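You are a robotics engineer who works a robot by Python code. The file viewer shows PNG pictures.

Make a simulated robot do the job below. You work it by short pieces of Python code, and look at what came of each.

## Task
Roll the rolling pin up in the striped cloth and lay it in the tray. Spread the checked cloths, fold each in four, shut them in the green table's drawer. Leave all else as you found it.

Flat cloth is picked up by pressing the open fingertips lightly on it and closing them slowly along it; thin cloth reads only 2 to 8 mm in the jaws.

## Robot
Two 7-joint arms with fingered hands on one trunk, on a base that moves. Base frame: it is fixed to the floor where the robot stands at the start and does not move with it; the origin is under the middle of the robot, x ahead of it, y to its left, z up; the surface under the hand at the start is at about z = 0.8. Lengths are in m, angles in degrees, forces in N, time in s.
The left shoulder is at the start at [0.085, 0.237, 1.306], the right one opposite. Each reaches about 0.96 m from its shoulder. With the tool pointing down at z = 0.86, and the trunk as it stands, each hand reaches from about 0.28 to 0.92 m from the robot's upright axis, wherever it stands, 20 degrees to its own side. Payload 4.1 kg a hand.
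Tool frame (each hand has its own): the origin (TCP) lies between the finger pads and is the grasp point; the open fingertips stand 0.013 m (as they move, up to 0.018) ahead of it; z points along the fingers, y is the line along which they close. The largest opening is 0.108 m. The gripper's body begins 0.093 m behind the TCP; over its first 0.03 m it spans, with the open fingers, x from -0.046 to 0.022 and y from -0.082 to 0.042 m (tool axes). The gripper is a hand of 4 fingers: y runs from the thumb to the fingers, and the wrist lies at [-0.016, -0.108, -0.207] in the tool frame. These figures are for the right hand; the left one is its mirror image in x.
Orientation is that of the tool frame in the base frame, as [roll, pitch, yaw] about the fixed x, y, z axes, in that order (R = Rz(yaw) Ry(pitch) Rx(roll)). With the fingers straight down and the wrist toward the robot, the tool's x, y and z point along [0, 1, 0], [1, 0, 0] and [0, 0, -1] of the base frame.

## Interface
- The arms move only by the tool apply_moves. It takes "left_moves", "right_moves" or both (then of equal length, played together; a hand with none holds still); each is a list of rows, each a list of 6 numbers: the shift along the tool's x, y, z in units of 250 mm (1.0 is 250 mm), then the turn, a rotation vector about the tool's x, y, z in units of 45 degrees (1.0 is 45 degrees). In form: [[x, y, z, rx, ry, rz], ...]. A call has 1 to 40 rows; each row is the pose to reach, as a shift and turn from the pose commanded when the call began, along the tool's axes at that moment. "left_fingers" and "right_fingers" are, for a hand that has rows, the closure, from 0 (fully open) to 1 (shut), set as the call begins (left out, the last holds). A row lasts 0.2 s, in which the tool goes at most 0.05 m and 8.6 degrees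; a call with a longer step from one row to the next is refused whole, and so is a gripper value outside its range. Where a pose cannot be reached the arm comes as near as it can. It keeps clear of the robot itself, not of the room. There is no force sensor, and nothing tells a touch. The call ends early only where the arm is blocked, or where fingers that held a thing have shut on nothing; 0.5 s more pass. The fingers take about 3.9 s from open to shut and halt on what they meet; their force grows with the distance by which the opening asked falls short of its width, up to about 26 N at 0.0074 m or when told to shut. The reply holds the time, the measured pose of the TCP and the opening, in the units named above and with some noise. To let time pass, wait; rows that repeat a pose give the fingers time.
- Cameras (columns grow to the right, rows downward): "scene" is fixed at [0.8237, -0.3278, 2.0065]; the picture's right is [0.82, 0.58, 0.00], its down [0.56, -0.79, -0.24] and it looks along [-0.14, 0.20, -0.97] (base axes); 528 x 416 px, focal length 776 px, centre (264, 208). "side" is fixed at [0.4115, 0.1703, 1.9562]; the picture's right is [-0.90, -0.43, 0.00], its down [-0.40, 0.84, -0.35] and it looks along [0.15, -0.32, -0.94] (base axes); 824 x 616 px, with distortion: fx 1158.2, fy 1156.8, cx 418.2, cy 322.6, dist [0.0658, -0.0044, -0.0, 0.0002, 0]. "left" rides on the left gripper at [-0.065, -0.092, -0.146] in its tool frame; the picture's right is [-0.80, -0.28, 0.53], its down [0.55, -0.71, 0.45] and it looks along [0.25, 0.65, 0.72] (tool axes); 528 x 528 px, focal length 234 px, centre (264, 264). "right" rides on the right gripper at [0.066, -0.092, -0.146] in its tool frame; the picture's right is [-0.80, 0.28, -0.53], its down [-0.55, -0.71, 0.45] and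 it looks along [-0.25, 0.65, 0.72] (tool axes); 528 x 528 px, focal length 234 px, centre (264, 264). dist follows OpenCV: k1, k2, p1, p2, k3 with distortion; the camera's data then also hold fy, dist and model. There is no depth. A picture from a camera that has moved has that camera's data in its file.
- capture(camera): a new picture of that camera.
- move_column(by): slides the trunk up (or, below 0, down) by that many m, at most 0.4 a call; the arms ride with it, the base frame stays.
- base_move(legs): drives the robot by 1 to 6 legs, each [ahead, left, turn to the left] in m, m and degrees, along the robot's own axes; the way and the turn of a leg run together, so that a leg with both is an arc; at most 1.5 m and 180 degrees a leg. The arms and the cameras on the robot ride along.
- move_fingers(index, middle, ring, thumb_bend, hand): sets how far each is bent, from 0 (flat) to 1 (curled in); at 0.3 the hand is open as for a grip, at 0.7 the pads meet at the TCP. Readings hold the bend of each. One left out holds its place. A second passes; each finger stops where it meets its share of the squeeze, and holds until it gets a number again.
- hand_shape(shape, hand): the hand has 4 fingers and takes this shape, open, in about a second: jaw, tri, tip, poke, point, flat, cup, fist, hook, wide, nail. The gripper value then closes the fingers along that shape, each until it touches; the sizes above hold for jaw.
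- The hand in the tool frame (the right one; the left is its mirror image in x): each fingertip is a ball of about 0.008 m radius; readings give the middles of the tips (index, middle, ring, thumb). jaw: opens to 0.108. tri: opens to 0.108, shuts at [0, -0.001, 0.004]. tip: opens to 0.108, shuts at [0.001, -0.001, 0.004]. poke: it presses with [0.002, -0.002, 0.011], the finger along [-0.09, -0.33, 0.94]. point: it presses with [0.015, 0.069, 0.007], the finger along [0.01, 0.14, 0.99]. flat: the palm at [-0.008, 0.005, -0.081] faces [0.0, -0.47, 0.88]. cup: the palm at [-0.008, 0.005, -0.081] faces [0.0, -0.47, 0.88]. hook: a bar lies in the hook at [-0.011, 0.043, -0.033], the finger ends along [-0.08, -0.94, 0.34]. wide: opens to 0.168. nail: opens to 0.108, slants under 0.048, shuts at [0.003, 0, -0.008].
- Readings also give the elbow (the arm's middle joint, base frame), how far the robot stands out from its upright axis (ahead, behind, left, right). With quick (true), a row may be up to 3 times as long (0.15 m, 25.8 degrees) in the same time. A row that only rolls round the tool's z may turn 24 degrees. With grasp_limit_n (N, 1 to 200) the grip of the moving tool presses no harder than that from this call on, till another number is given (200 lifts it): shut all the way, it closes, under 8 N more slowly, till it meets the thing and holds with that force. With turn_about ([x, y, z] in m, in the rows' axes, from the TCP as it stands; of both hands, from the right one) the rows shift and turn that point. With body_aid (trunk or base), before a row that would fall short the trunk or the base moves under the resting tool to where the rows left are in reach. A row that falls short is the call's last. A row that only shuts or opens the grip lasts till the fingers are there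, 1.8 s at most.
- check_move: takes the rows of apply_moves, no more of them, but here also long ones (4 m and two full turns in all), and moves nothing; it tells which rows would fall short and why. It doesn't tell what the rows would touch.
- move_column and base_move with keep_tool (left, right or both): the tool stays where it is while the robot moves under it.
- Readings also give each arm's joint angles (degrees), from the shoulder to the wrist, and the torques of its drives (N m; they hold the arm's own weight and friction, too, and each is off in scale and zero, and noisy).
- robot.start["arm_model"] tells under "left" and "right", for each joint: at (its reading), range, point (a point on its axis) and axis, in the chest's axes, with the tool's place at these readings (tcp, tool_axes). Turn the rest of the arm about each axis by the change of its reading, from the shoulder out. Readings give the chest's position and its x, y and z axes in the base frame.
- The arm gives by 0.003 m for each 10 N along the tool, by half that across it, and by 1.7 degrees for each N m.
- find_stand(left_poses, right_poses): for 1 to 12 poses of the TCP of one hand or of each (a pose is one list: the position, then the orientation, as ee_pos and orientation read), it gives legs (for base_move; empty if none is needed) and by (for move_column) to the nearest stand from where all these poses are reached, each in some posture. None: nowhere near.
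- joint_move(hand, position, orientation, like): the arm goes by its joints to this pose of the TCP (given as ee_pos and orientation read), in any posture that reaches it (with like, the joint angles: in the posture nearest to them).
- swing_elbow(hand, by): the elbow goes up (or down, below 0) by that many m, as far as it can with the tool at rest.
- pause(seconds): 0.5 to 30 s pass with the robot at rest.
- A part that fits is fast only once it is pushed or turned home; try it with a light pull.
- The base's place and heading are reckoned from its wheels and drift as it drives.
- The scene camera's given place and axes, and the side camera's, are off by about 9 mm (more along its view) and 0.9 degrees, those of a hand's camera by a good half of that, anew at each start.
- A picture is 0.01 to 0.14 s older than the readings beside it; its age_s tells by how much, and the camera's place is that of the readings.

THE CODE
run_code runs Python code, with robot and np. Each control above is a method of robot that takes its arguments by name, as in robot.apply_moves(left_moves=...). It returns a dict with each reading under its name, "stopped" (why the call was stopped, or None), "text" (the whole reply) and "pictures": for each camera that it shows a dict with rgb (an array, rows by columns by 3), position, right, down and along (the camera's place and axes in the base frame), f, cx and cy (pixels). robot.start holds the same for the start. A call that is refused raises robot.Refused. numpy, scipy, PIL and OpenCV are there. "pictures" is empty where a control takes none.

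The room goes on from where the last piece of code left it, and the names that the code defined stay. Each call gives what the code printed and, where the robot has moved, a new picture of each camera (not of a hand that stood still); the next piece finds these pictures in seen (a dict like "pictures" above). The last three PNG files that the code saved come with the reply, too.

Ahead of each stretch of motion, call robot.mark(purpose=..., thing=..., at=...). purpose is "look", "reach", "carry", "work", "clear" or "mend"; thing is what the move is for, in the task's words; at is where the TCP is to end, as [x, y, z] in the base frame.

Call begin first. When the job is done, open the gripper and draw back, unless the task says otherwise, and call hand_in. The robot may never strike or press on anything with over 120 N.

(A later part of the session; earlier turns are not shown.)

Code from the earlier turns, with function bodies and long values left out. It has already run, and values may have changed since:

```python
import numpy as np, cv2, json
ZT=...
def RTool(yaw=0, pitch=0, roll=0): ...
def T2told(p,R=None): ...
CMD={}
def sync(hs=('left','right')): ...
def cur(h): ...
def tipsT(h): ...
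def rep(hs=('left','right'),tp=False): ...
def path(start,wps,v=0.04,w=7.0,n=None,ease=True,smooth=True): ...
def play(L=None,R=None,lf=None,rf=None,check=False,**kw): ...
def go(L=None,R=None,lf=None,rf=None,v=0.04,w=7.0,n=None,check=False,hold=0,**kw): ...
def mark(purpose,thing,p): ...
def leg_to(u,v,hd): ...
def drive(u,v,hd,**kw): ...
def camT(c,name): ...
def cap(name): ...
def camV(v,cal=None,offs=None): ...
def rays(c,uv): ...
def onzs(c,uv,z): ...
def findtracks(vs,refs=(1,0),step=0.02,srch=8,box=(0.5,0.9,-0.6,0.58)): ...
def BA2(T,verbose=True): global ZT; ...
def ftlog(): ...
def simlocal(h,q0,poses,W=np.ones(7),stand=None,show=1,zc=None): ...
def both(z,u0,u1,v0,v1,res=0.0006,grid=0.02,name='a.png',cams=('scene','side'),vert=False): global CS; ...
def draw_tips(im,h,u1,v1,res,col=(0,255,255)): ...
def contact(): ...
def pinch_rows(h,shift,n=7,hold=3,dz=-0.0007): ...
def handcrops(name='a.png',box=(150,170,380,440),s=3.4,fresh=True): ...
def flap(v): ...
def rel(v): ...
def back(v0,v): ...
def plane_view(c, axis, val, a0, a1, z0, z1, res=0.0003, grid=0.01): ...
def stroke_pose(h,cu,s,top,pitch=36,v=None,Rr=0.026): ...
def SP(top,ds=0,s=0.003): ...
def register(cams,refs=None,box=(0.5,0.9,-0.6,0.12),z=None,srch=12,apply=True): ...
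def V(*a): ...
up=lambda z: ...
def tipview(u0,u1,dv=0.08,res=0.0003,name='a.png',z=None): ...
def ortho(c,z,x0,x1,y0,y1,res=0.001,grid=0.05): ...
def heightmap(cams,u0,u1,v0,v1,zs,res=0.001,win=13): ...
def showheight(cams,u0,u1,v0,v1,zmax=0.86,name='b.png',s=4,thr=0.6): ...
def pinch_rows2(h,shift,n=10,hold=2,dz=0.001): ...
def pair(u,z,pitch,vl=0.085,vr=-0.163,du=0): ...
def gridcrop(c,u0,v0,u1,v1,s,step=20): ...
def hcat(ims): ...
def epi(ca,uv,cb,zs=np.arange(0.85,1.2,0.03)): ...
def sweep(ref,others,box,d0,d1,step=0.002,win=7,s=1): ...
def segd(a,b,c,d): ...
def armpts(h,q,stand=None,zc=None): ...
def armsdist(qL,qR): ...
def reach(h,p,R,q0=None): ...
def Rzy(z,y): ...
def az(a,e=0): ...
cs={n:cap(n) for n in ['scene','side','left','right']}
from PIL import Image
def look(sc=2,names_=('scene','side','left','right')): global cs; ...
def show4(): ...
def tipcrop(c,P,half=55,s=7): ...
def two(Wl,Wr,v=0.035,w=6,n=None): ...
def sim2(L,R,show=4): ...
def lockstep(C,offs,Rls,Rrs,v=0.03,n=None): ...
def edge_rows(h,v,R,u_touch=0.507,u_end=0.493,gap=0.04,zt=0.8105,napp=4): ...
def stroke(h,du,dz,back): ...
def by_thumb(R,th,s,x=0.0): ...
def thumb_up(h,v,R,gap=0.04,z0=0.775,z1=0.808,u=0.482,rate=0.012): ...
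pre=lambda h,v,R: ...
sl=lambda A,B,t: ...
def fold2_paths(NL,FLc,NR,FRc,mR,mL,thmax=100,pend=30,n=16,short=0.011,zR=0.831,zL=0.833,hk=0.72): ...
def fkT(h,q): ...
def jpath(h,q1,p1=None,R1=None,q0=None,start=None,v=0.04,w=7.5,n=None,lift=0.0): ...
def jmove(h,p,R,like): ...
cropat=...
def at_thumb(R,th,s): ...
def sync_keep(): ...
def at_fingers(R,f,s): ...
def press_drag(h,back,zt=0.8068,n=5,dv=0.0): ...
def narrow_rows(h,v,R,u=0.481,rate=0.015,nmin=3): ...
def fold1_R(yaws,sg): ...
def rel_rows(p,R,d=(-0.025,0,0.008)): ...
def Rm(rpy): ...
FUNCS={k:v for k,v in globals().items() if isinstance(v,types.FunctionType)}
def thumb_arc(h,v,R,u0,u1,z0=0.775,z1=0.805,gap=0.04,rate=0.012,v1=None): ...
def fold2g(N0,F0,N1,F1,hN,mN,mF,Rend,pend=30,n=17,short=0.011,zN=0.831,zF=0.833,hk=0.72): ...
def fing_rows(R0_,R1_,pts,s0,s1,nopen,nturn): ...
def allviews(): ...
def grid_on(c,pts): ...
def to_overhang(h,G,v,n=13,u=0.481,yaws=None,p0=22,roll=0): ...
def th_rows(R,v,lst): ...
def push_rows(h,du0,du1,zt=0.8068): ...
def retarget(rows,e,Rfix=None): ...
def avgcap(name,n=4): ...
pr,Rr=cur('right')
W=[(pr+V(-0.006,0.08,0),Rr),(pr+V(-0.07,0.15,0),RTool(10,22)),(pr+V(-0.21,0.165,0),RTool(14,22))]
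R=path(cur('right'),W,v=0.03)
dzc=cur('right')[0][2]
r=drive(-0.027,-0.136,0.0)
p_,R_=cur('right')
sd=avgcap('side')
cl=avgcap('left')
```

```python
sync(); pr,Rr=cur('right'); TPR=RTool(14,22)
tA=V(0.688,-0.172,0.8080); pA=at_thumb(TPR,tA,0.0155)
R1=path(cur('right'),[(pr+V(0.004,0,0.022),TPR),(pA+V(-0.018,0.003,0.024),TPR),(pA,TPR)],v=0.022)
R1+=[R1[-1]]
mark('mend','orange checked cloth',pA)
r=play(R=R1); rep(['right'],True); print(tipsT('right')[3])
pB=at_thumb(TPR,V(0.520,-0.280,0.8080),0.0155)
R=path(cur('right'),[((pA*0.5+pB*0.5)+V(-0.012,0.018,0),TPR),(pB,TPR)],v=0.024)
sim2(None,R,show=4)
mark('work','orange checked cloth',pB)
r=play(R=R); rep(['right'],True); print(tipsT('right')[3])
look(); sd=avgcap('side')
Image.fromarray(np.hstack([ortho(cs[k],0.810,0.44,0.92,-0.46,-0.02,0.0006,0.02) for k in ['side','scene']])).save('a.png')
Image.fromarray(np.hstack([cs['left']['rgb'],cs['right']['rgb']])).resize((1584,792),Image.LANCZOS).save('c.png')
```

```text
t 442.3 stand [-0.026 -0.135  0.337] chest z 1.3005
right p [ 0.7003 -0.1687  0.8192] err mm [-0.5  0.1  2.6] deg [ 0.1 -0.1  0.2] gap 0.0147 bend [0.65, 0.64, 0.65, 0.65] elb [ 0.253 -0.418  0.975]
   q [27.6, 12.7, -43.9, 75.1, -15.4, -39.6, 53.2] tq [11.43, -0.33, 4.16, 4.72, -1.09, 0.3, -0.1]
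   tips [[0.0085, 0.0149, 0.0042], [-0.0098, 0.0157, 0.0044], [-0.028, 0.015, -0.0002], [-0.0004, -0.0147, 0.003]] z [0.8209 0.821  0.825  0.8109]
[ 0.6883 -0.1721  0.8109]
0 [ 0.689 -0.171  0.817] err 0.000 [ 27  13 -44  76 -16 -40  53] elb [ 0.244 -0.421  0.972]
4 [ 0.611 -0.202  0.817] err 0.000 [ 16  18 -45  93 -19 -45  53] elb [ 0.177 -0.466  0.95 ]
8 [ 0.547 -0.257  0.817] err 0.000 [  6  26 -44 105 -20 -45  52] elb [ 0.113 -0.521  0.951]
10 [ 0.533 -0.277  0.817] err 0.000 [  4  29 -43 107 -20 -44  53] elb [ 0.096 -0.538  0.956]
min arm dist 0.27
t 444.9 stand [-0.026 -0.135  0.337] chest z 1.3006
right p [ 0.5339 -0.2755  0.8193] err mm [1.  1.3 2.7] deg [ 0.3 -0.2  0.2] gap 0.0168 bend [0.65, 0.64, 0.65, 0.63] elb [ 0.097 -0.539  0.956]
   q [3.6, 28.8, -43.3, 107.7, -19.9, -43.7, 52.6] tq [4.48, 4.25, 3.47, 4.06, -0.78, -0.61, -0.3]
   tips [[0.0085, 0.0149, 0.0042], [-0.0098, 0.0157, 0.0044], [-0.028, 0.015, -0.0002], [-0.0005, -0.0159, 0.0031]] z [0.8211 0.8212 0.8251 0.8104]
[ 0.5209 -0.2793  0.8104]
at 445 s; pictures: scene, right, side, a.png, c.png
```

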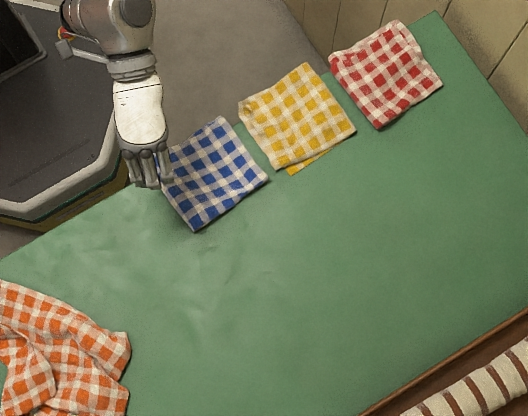

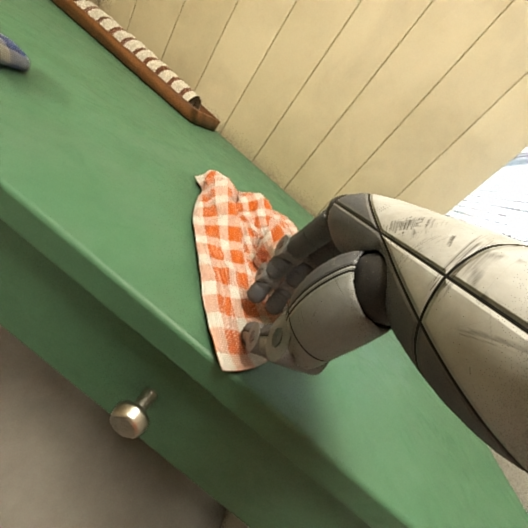

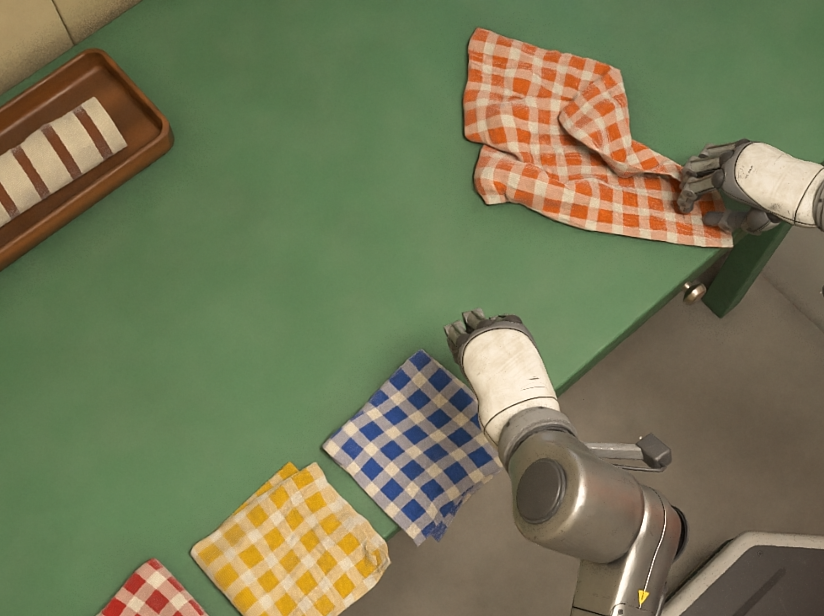

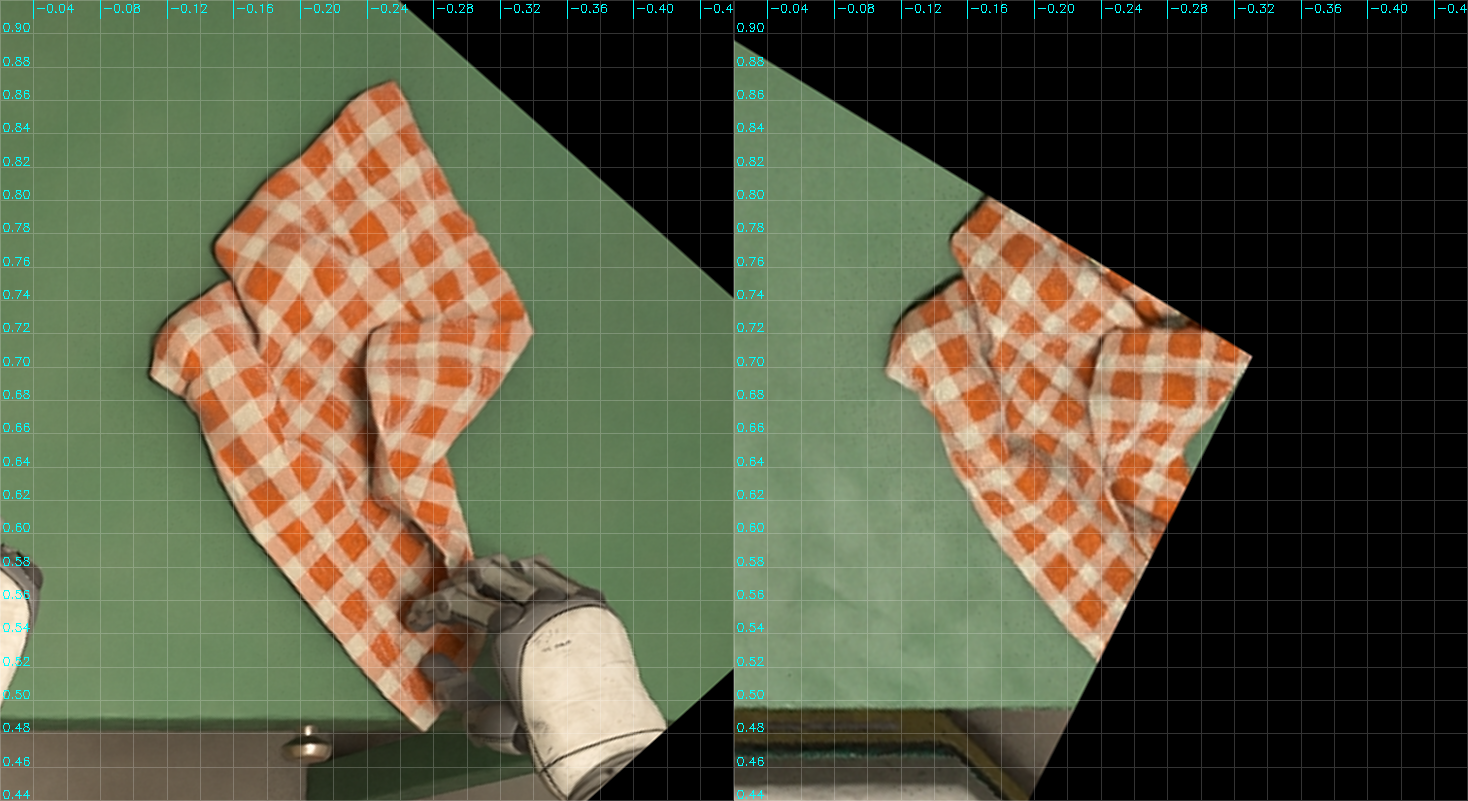

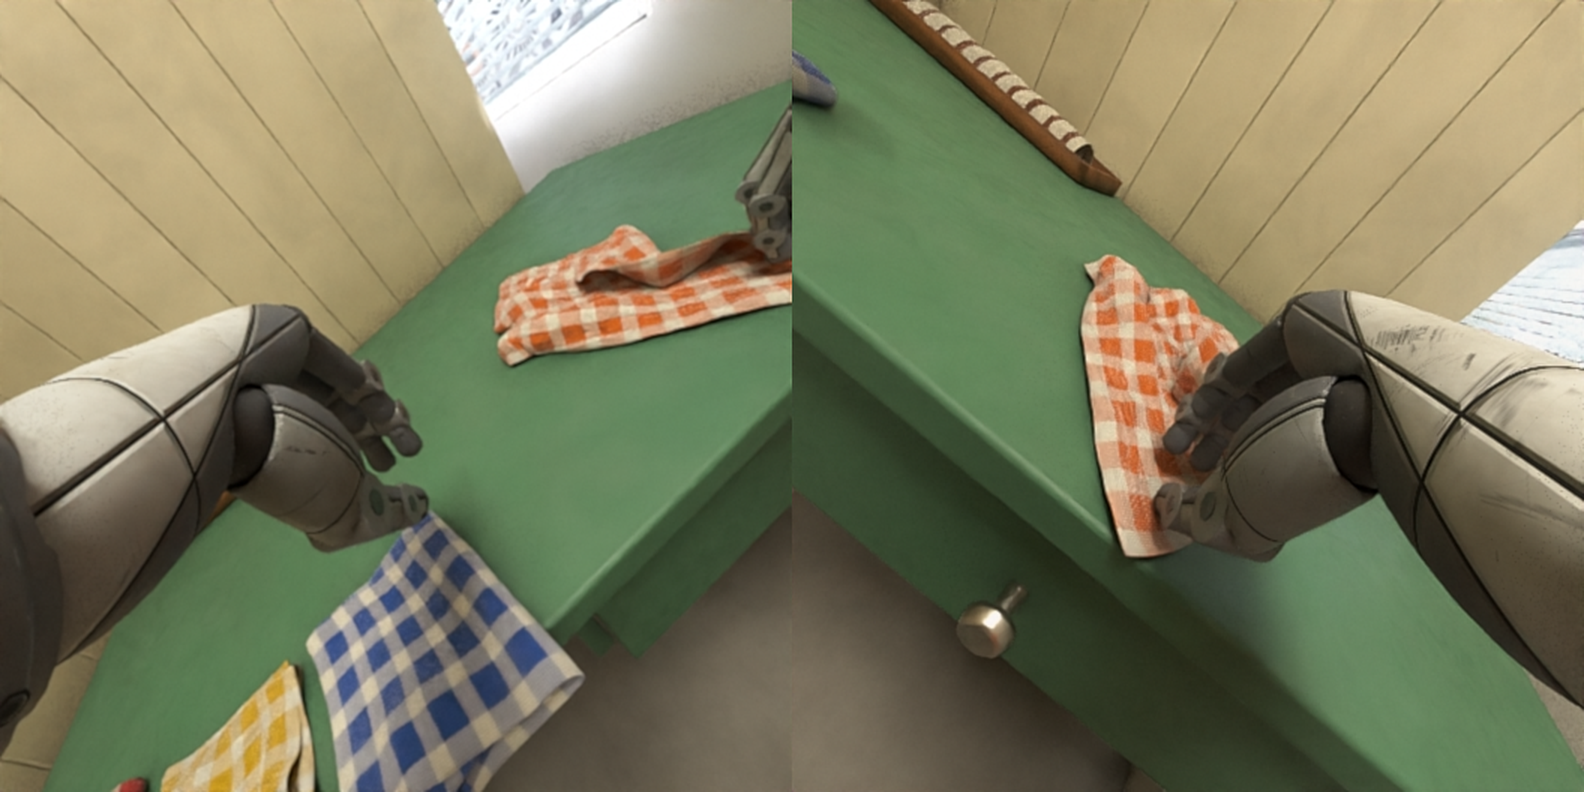

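```python
TPL=RTool(-20,22)
pH=at_thumb(TPL,V(0.680,-0.085,0.842),0.0155)
L=path(cur('left'),[(V(0.62,-0.03,0.895),TPL),(pH,TPL)],v=0.04)
r=play(L=L,check=True)
if 'every row is in reach' in r['text']:
    mark('reach','orange checked cloth',L[-1][0])
    r=play(L=L); rep(['left'])
    cl=avgcap('left'); cr=avgcap('right')
    Image.fromarray(cropat(cl,V(0.70,-0.135,0.81),75,7,20)).save('a.png')
    Image.fromarray(hcat([cropat(sd,V(0.70,-0.125,0.81),45,8,20),cropat(cs['scene'],V(0.70,-0.125,0.81),30,12,20)])).save('b.png')
```

```text
every row is in reach
left fingertips at the last pose, as now bent (base frame): [[0.604, -0.379, 0.853], [0.617, -0.365, 0.853], [0.629, -0.351, 0.857], [0.589, -0.352, 0.842]]
t 447.0 stand [-0.026 -0.135  0.337] chest z 1.3005
left p [ 0.692  -0.0901  0.8511] err mm [-0.5 -0.6  0.5] deg [0.2 0.2 0.1] gap 0.0145 bend [0.64, 0.64, 0.64, 0.65] elb [0.261 0.189 0.99 ]
   q [29.6, 18.8, -47.3, 83.5, -4.9, -41.2, 47.4] tq [19.86, 2.66, 5.34, 7.61, -1.49, 0.85, 0.14]
at 447 s; pictures: scene, left, side, a.png, b.png
```

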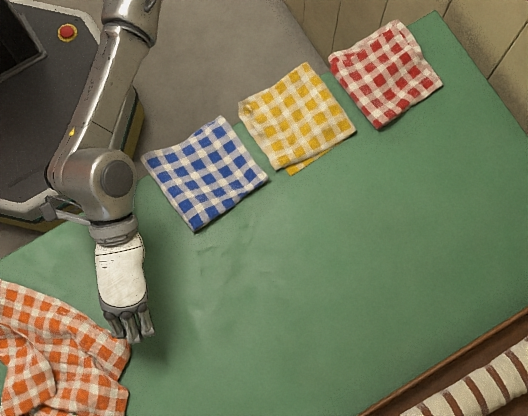

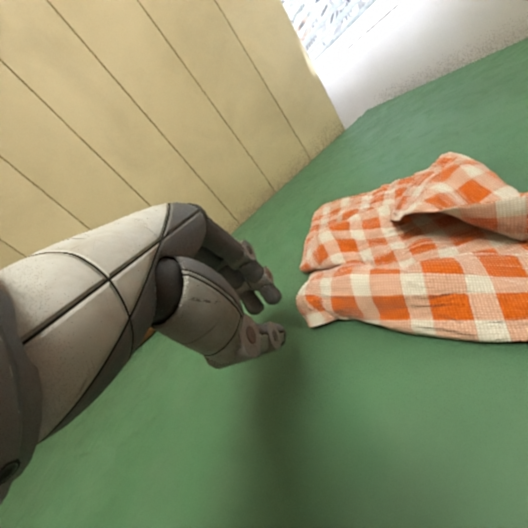

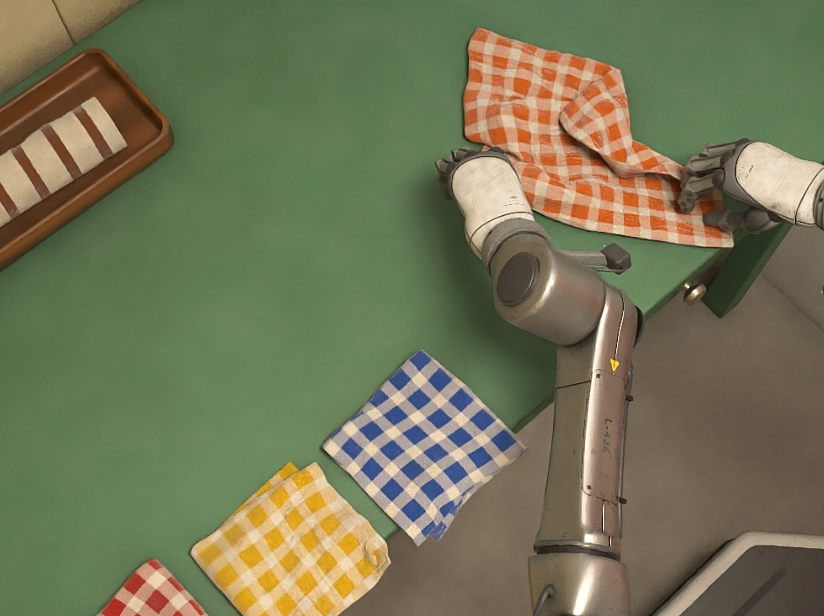

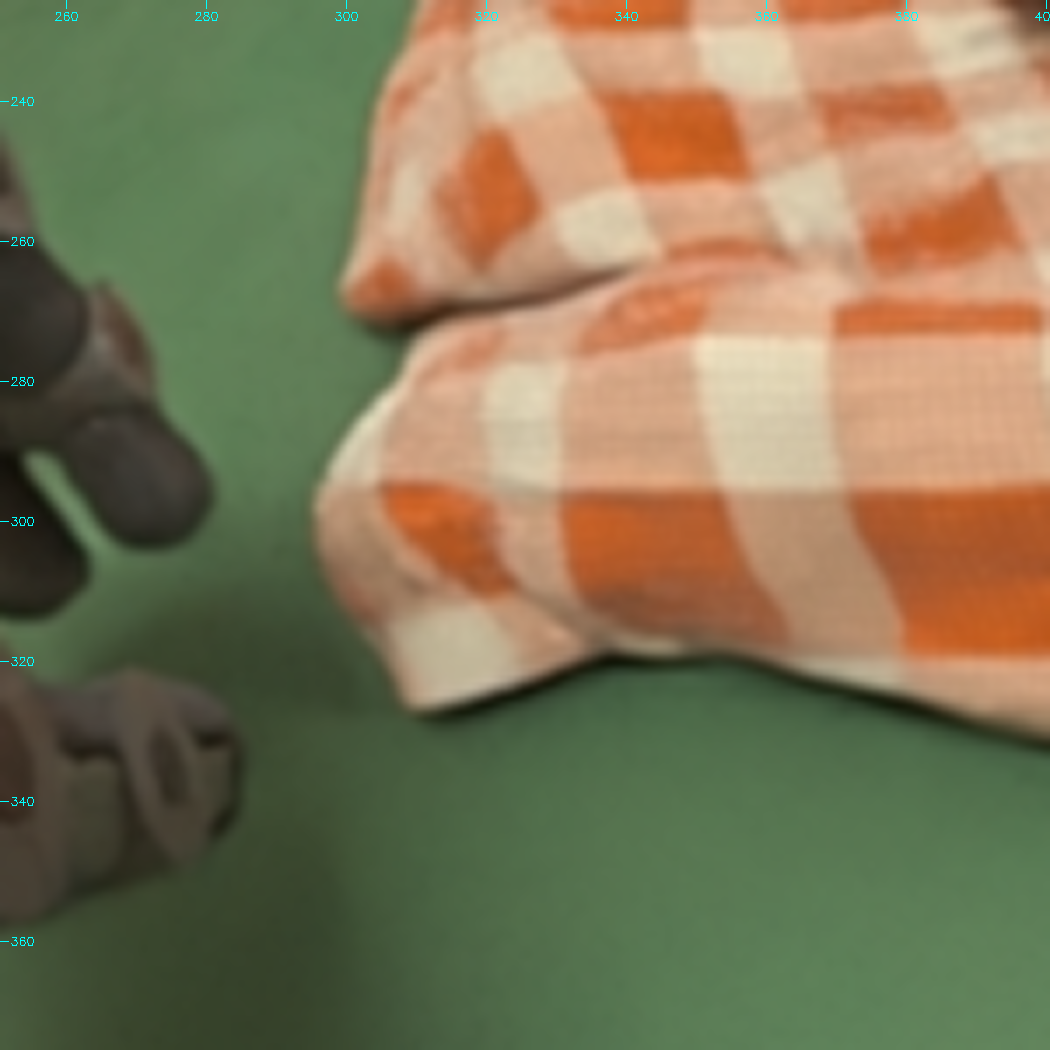

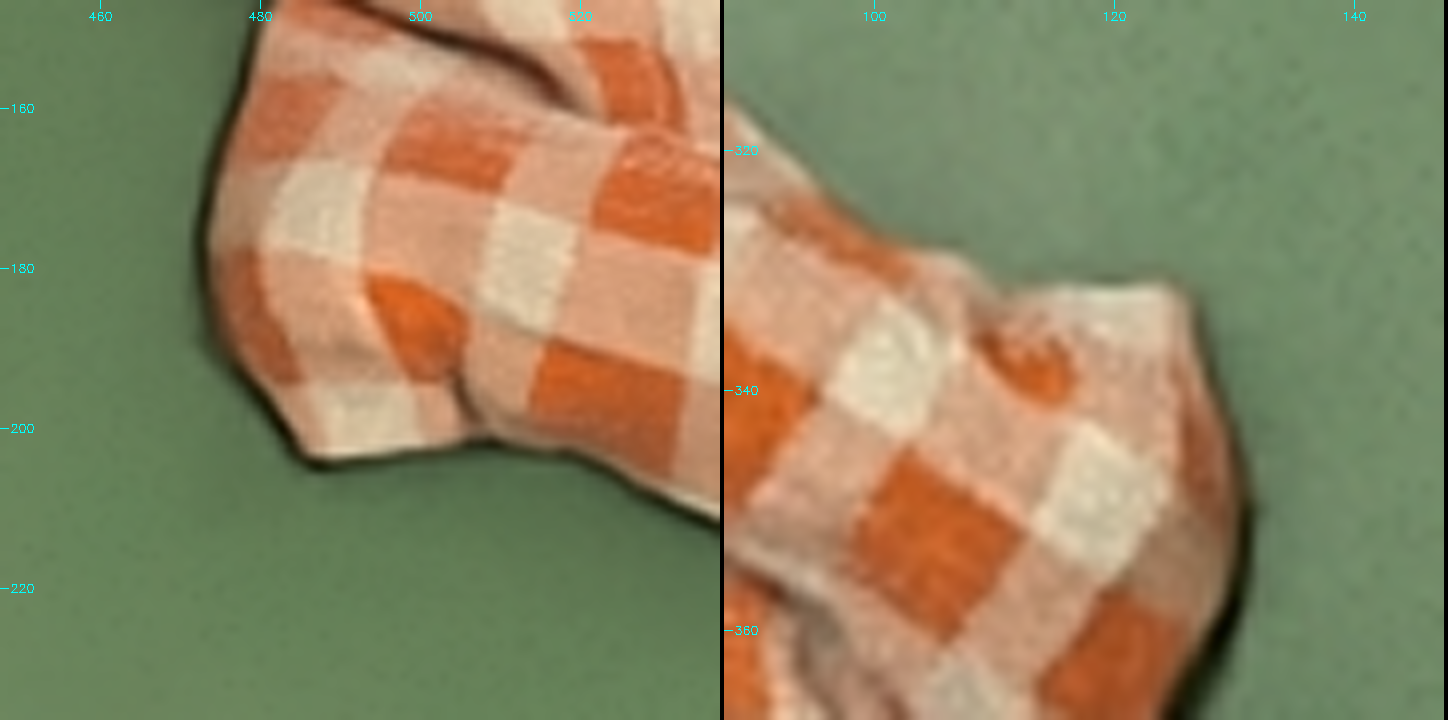

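```python
tB=V(0.696,-0.144,0.8080); pB=at_thumb(TPL,tB,0.0155)
L=path(cur('left'),[(pB+V(-0.002,0.008,0.032),TPL),(pB,TPL)],v=0.02); L+=[L[-1]]
mark('reach','orange checked cloth',pB)
r=play(L=L); rep(['left','right'],True); print(tipsT('left')[3],tipsT('right')[3])
look()
Image.fromarray(cs['left']['rgb'][200:420,200:500]).resize((1200,880),Image.LANCZOS).save('a.png')
```

```text
t 448.9 stand [-0.026 -0.135  0.337] chest z 1.3007
left p [ 0.7077 -0.1489  0.8188] err mm [-0.7 -0.3  2.2] deg [0.2 0.2 0.1] gap 0.0145 bend [0.64, 0.64, 0.64, 0.65] elb [0.271 0.121 0.987]
   q [32.0, 8.9, -46.6, 69.1, -11.7, -35.8, 49.7] tq [18.26, 0.22, 3.75, 5.98, -0.51, 0.15, 0.02]
   tips [[-0.0089, 0.0155, 0.0046], [0.0098, 0.0146, 0.004], [0.0282, 0.0158, -0.0001], [0.0004, -0.014, 0.0025]] z [0.8203 0.8205 0.8248 0.8113]
right p [ 0.5334 -0.2762  0.8197] err mm [0.6 0.6 3.1] deg [ 0.3 -0.2  0.2] gap 0.0166 bend [0.65, 0.64, 0.65, 0.64] elb [ 0.097 -0.539  0.956]
   q [3.6, 28.8, -43.3, 107.8, -19.9, -43.8, 52.6] tq [4.04, 3.6, 3.42, 3.78, -0.68, -0.38, -0.25]
   tips [[0.0085, 0.0149, 0.0042], [-0.0098, 0.0157, 0.0044], [-0.028, 0.015, -0.0002], [-0.0002, -0.0161, 0.003]] z [0.8215 0.8216 0.8255 0.8108]
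[ 0.6965 -0.1444  0.8113] [ 0.5201 -0.2798  0.8108]
at 449 s; pictures: scene, left, side, a.png
```

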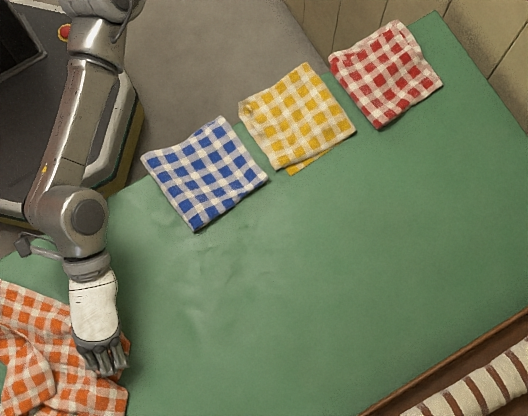

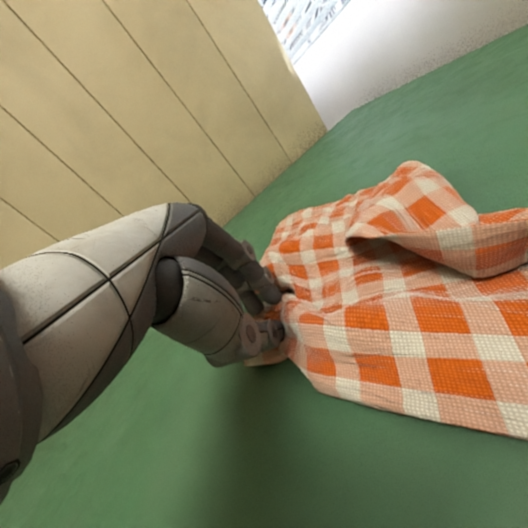

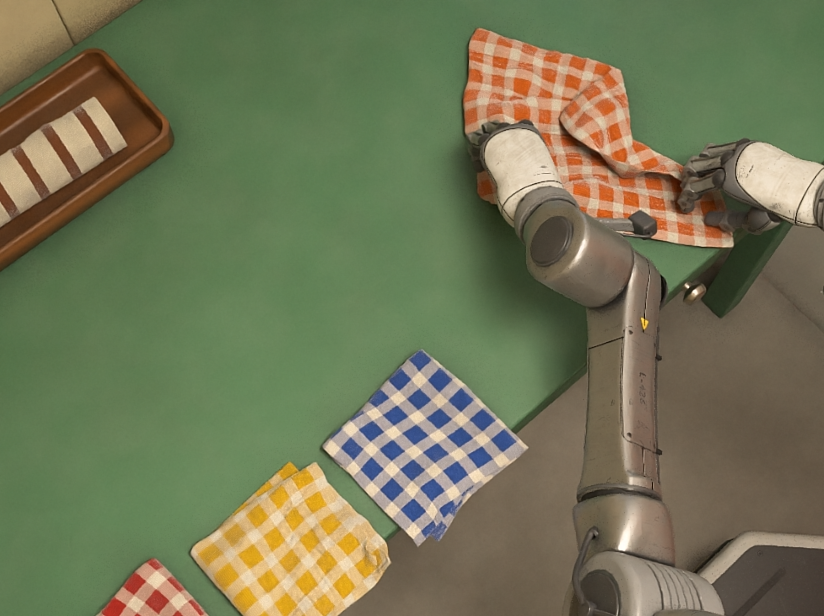

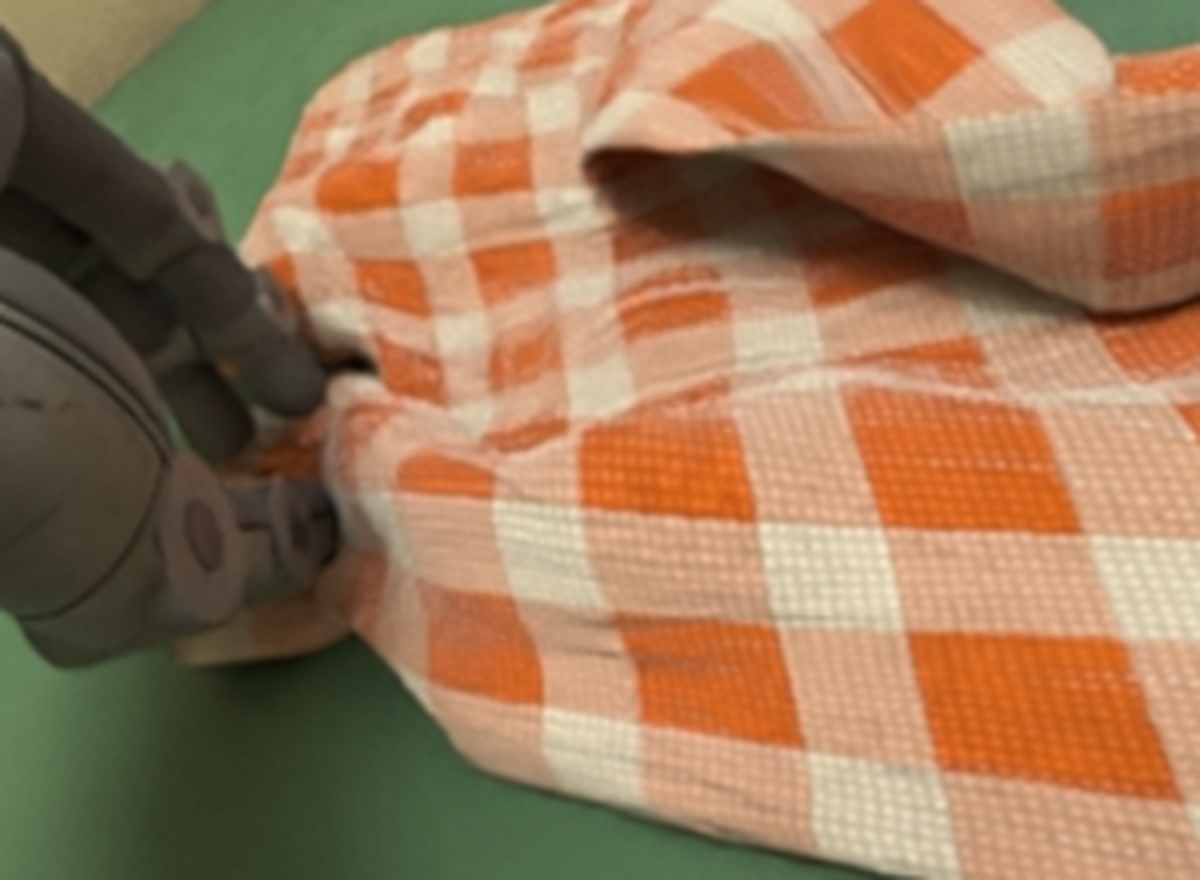

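```python
pl,Rl=cur('left'); pr,Rr=cur('right')
a0=V(0.520,-0.280,0.808); a1=V(0.504,-0.286,0.808); b0=V(0.696,-0.144,0.808)
th0=np.arctan2(*(b0-a0)[[1,0]]); r0=np.linalg.norm(b0-a0); th1=np.radians(89); r1=0.226
n=13; wt=np.ones(n); wt[0]=.5; wt[-1]=.35; wt[-2]=.75; tt=np.cumsum(wt)/wt.sum()
L=[];R=[]
for x_ in tt:
    a_=a0+(a1-a0)*x_**2; an=th0+(th1-th0)*x_; b_=a_+(r0+(r1-r0)*x_)*V(np.cos(an),np.sin(an),0)
    L.append((at_thumb(Rl,b_,0.0155),Rl)); R.append((at_thumb(Rr,a_,0.0155),Rr))
print(b_); sim2(L,R,show=4)
r=play(L=L,R=R,check=True)
if 'every row is in reach' in r['text']:
    mark('work','orange checked cloth',L[-1][0])
    r=play(L=L,R=R); rep(['left','right'],True); print(tipsT('left')[3],tipsT('right')[3])
    look()
    Image.fromarray(np.hstack([ortho(cs[k],0.808,0.42,0.86,-0.37,0.07,0.0006,0.02) for k in ['side','scene']])).save('a.png')
    Image.fromarray(np.hstack([ortho(cs['left'],ZT,0.43,0.58,-0.16,0.02,0.0003,0.01),ortho(cs['right'],ZT,0.43,0.58,-0.35,-0.17,0.0003,0.01)])).save('b.png')
```

```text
[ 0.5079 -0.06    0.808 ]
0 [ 0.703 -0.142  0.817] err 0.000 [ 31  10 -47  70 -11 -35  50] elb [0.267 0.128 0.985]
4 [ 0.65  -0.096  0.817] err 0.000 [ 23  17 -47  85 -12 -39  49] elb [0.22  0.183 0.967]
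8 [ 0.581 -0.07   0.817] err 0.000 [ 14  22 -48  97 -15 -43  49] elb [0.161 0.221 0.953]
12 [ 0.52  -0.065  0.817] err 0.000 [  7  24 -49 106 -20 -45  49] elb [0.109 0.235 0.945]
0 [ 0.533 -0.277  0.817] err 0.000 [  4  29 -43 107 -20 -44  53] elb [ 0.096 -0.538  0.956]
4 [ 0.53  -0.278  0.817] err 0.000 [  4  29 -43 107 -20 -44  53] elb [ 0.094 -0.539  0.956]
8 [ 0.524 -0.28   0.817] err 0.000 [  3  29 -43 108 -20 -44  53] elb [ 0.088 -0.541  0.957]
12 [ 0.517 -0.283  0.817] err 0.000 [  2  30 -43 109 -21 -44  53] elb [ 0.08  -0.544  0.957]
min arm dist 0.212
every row is in reach
left fingertips at the last pose, as now bent (base frame): [[0.455, -0.288, 0.819], [0.468, -0.274, 0.819], [0.48, -0.261, 0.823], [0.442, -0.263, 0.809]]
right fingertips at the last pose, as now bent (base frame): [[0.378, -0.465, 0.819], [0.375, -0.483, 0.819], [0.371, -0.5, 0.823], [0.348, -0.468, 0.808]]
t 451.9 stand [-0.026 -0.135  0.337] chest z 1.3004
left p [ 0.5213 -0.0652  0.8199] err mm [ 0.9 -0.7  3.3] deg [ 0.1 -0.   0.2] gap 0.017 bend [0.64, 0.64, 0.64, 0.63] elb [0.11  0.234 0.944]
   q [6.7, 23.5, -48.9, 106.5, -20.2, -45.6, 49.0] tq [7.69, 3.64, 2.05, 5.61, -0.27, -0.1, -0.01]
   tips [[-0.0089, 0.0155, 0.0046], [0.0098, 0.0146, 0.004], [0.0282, 0.0158, -0.0001], [0.0005, -0.0166, 0.0024]] z [0.8214 0.8217 0.826  0.8115]
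right p [ 0.5179 -0.2825  0.8192] err mm [1.  0.3 2.6] deg [ 0.2 -0.1  0.2] gap 0.0173 bend [0.65, 0.64, 0.65, 0.63] elb [ 0.081 -0.545  0.957]
   q [1.4, 29.7, -43.0, 109.8, -20.7, -43.5, 52.6] tq [3.23, 3.81, 2.88, 4.12, -0.56, -0.45, -0.19]
   tips [[0.0085, 0.0149, 0.0042], [-0.0098, 0.0157, 0.0044], [-0.028, 0.015, -0.0002], [-0.0002, -0.0161, 0.003]] z [0.821  0.821  0.825  0.8103]
[ 0.5078 -0.0598  0.8115] [ 0.5046 -0.2861  0.8103]
at 452 s; pictures: scene, right, left, side, a.png, b.png
```

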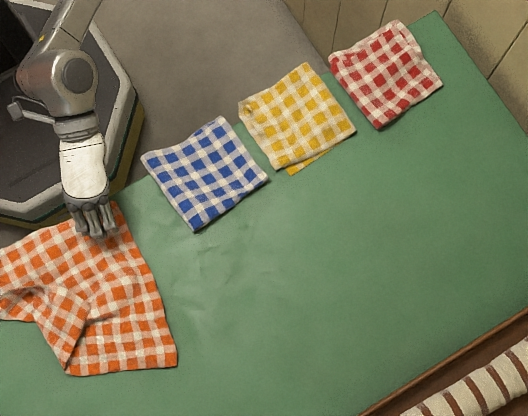

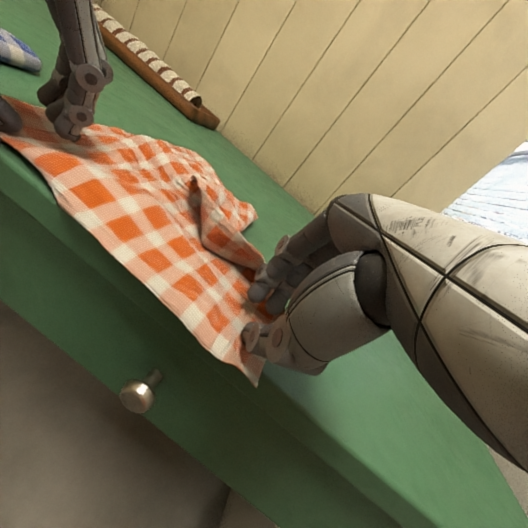

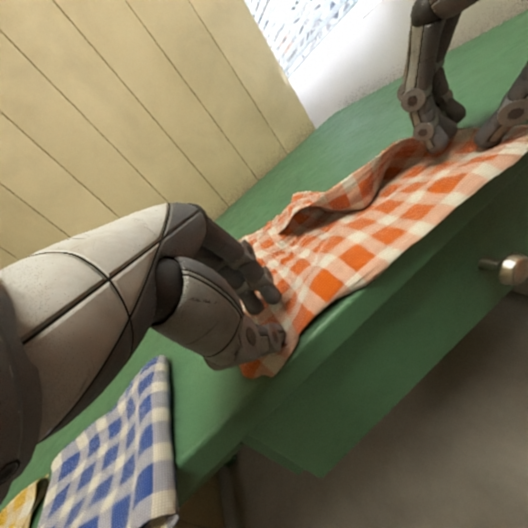

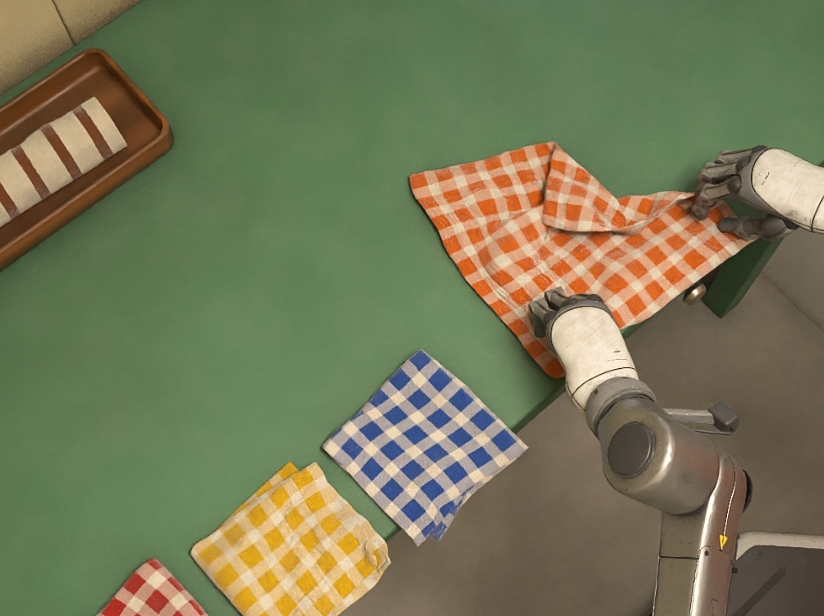

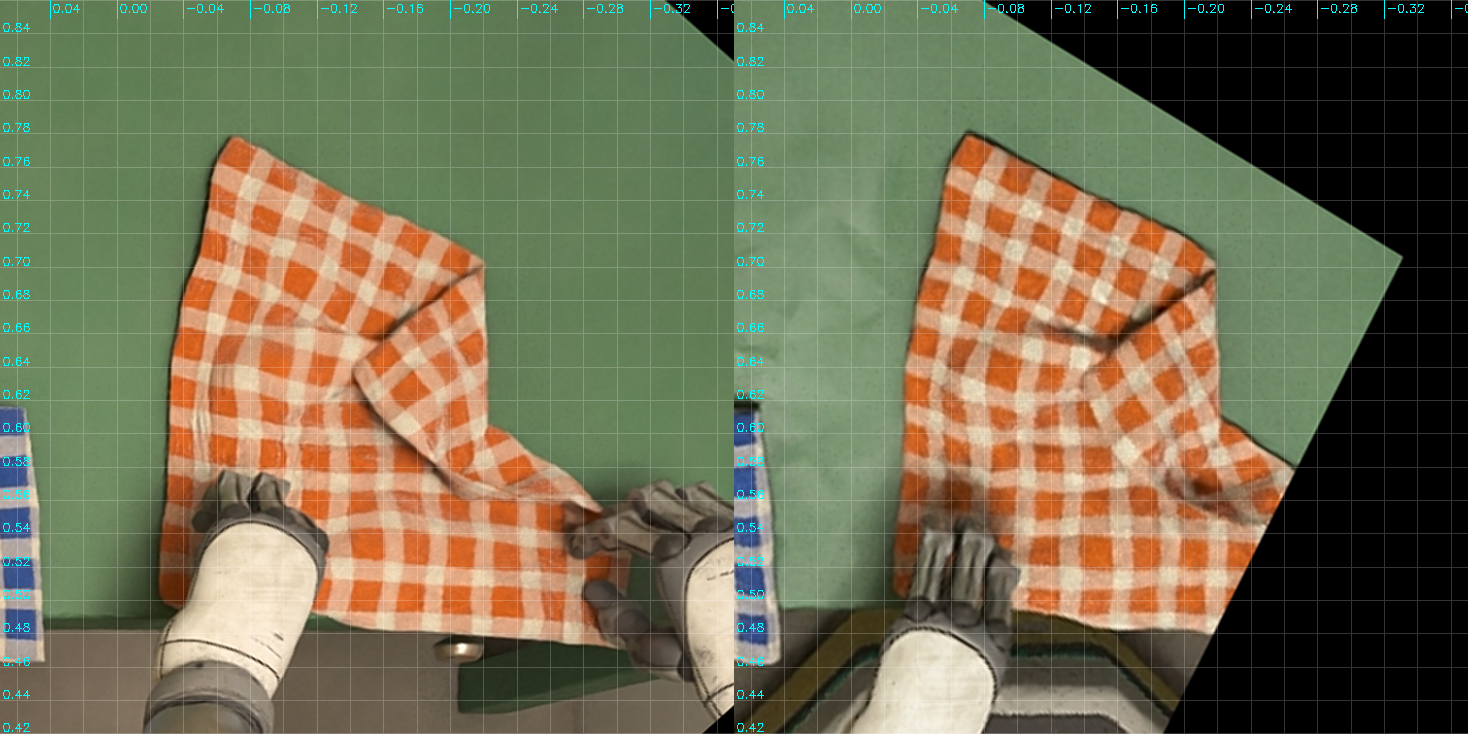

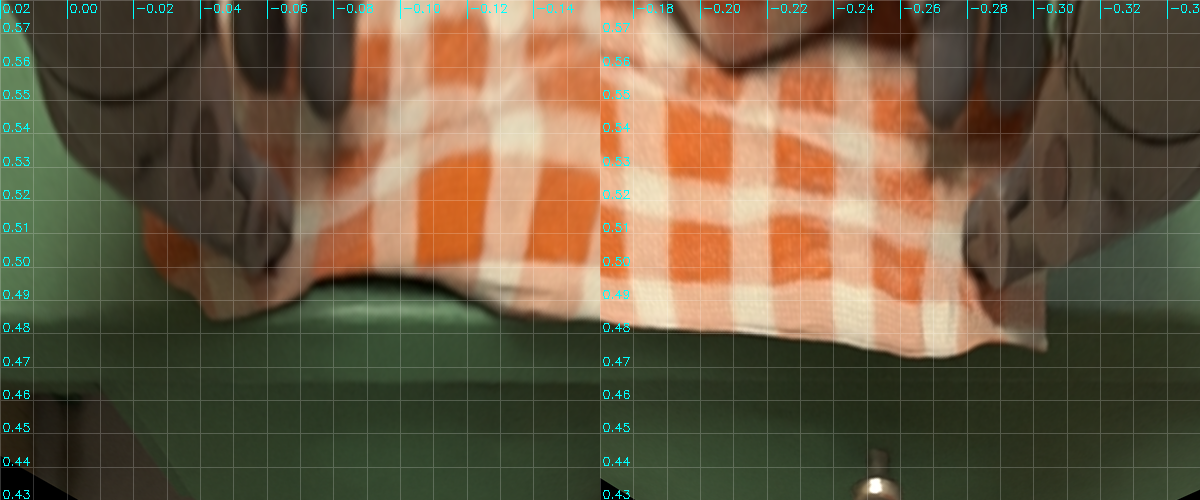

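```python
import inspect
print([k for k in FUNCS] if isinstance(FUNCS,dict) else type(FUNCS))
look()
rep(('left','right'),True)
```

```text
['save', 'least_squares', 'camR', 'proj', 'ray', 'onz', 'tri', 'ortho', 'px', 'crop', 'Rm', 'tips', 'mark_pts', 'corr', 'gray', 'patch', 'match', 'cp', 'BA', 't2b', 'b2t', 'orthoT', 'comp', 'fk', 'Rz', 'RTool', 'ik', 'sim', 'ik_elb', 'pose6', 'told2T', 'T2told', 'meas', 'sync', 'cur', 'tipsT', 'standT', 'upd', 'rep', 'path', 'torows', 'play', 'go', 'mark', 'leg_to', 'drive', 'camT', 'cap', 'camV', 'rays', 'onzs', 'findtracks', 'BA2', 'ftlog', 'simlocal', 'both', 'draw_tips', 'contact', 'pinch_rows', 'handcrops', 'flap', 'rel', 'back', 'plane_view', 'stroke_pose', 'SP', 'stroke', 'pre', 'register', 'V', 'up', 'tipview', 'heightmap', 'showheight', 'pinch_rows2', 'pair', 'gridcrop', 'hcat', 'epi', 'sweep', 'segd', 'armpts', 'armsdist', 'reach', 'Rzy', 'az', 'f', 'look', 'show4', 'tipcrop', 'two', 'sim2', 'lockstep', 'edge_rows', 'by_thumb', 'thumb_up', 'sl', 'fold2_paths', 'fkT', 'jpath', 'jmove', 'cropat', 'at_thumb', 'sync_keep', 'at_fingers', 'press_drag', 'narrow_rows', 'fold1_R', 'rel_rows']
t 451.9 stand [-0.026 -0.135  0.337] chest z 1.3004
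left p [ 0.5213 -0.0652  0.8199] err mm [ 0.9 -0.7  3.3] deg [ 0.1 -0.   0.2] gap 0.017 bend [0.64, 0.64, 0.64, 0.63] elb [0.11  0.234 0.944]
   q [6.7, 23.5, -48.9, 106.5, -20.2, -45.6, 49.0] tq [7.69, 3.64, 2.05, 5.61, -0.27, -0.1, -0.01]
   tips [[-0.0089, 0.0155, 0.0046], [0.0098, 0.0146, 0.004], [0.0282, 0.0158, -0.0001], [0.0005, -0.0166, 0.0024]] z [0.8214 0.8217 0.826  0.8115]
right p [ 0.5179 -0.2825  0.8192] err mm [1.  0.3 2.6] deg [ 0.2 -0.1  0.2] gap 0.0173 bend [0.65, 0.64, 0.65, 0.63] elb [ 0.081 -0.545  0.957]
   q [1.4, 29.7, -43.0, 109.8, -20.7, -43.5, 52.6] tq [3.23, 3.81, 2.88, 4.12, -0.56, -0.45, -0.19]
   tips [[0.0085, 0.0149, 0.0042], [-0.0098, 0.0157, 0.0044], [-0.028, 0.015, -0.0002], [-0.0002, -0.0161, 0.003]] z [0.821  0.821  0.825  0.8103]
at 452 s; pictures: none, as the robot has not moved
```

```python
both(ZT,0.44,0.86,-0.40,0.10,res=0.0006,grid=0.02,name='a.png')
show4()
```

```text
at 452 s; pictures: a.png, b.png, c.png
```

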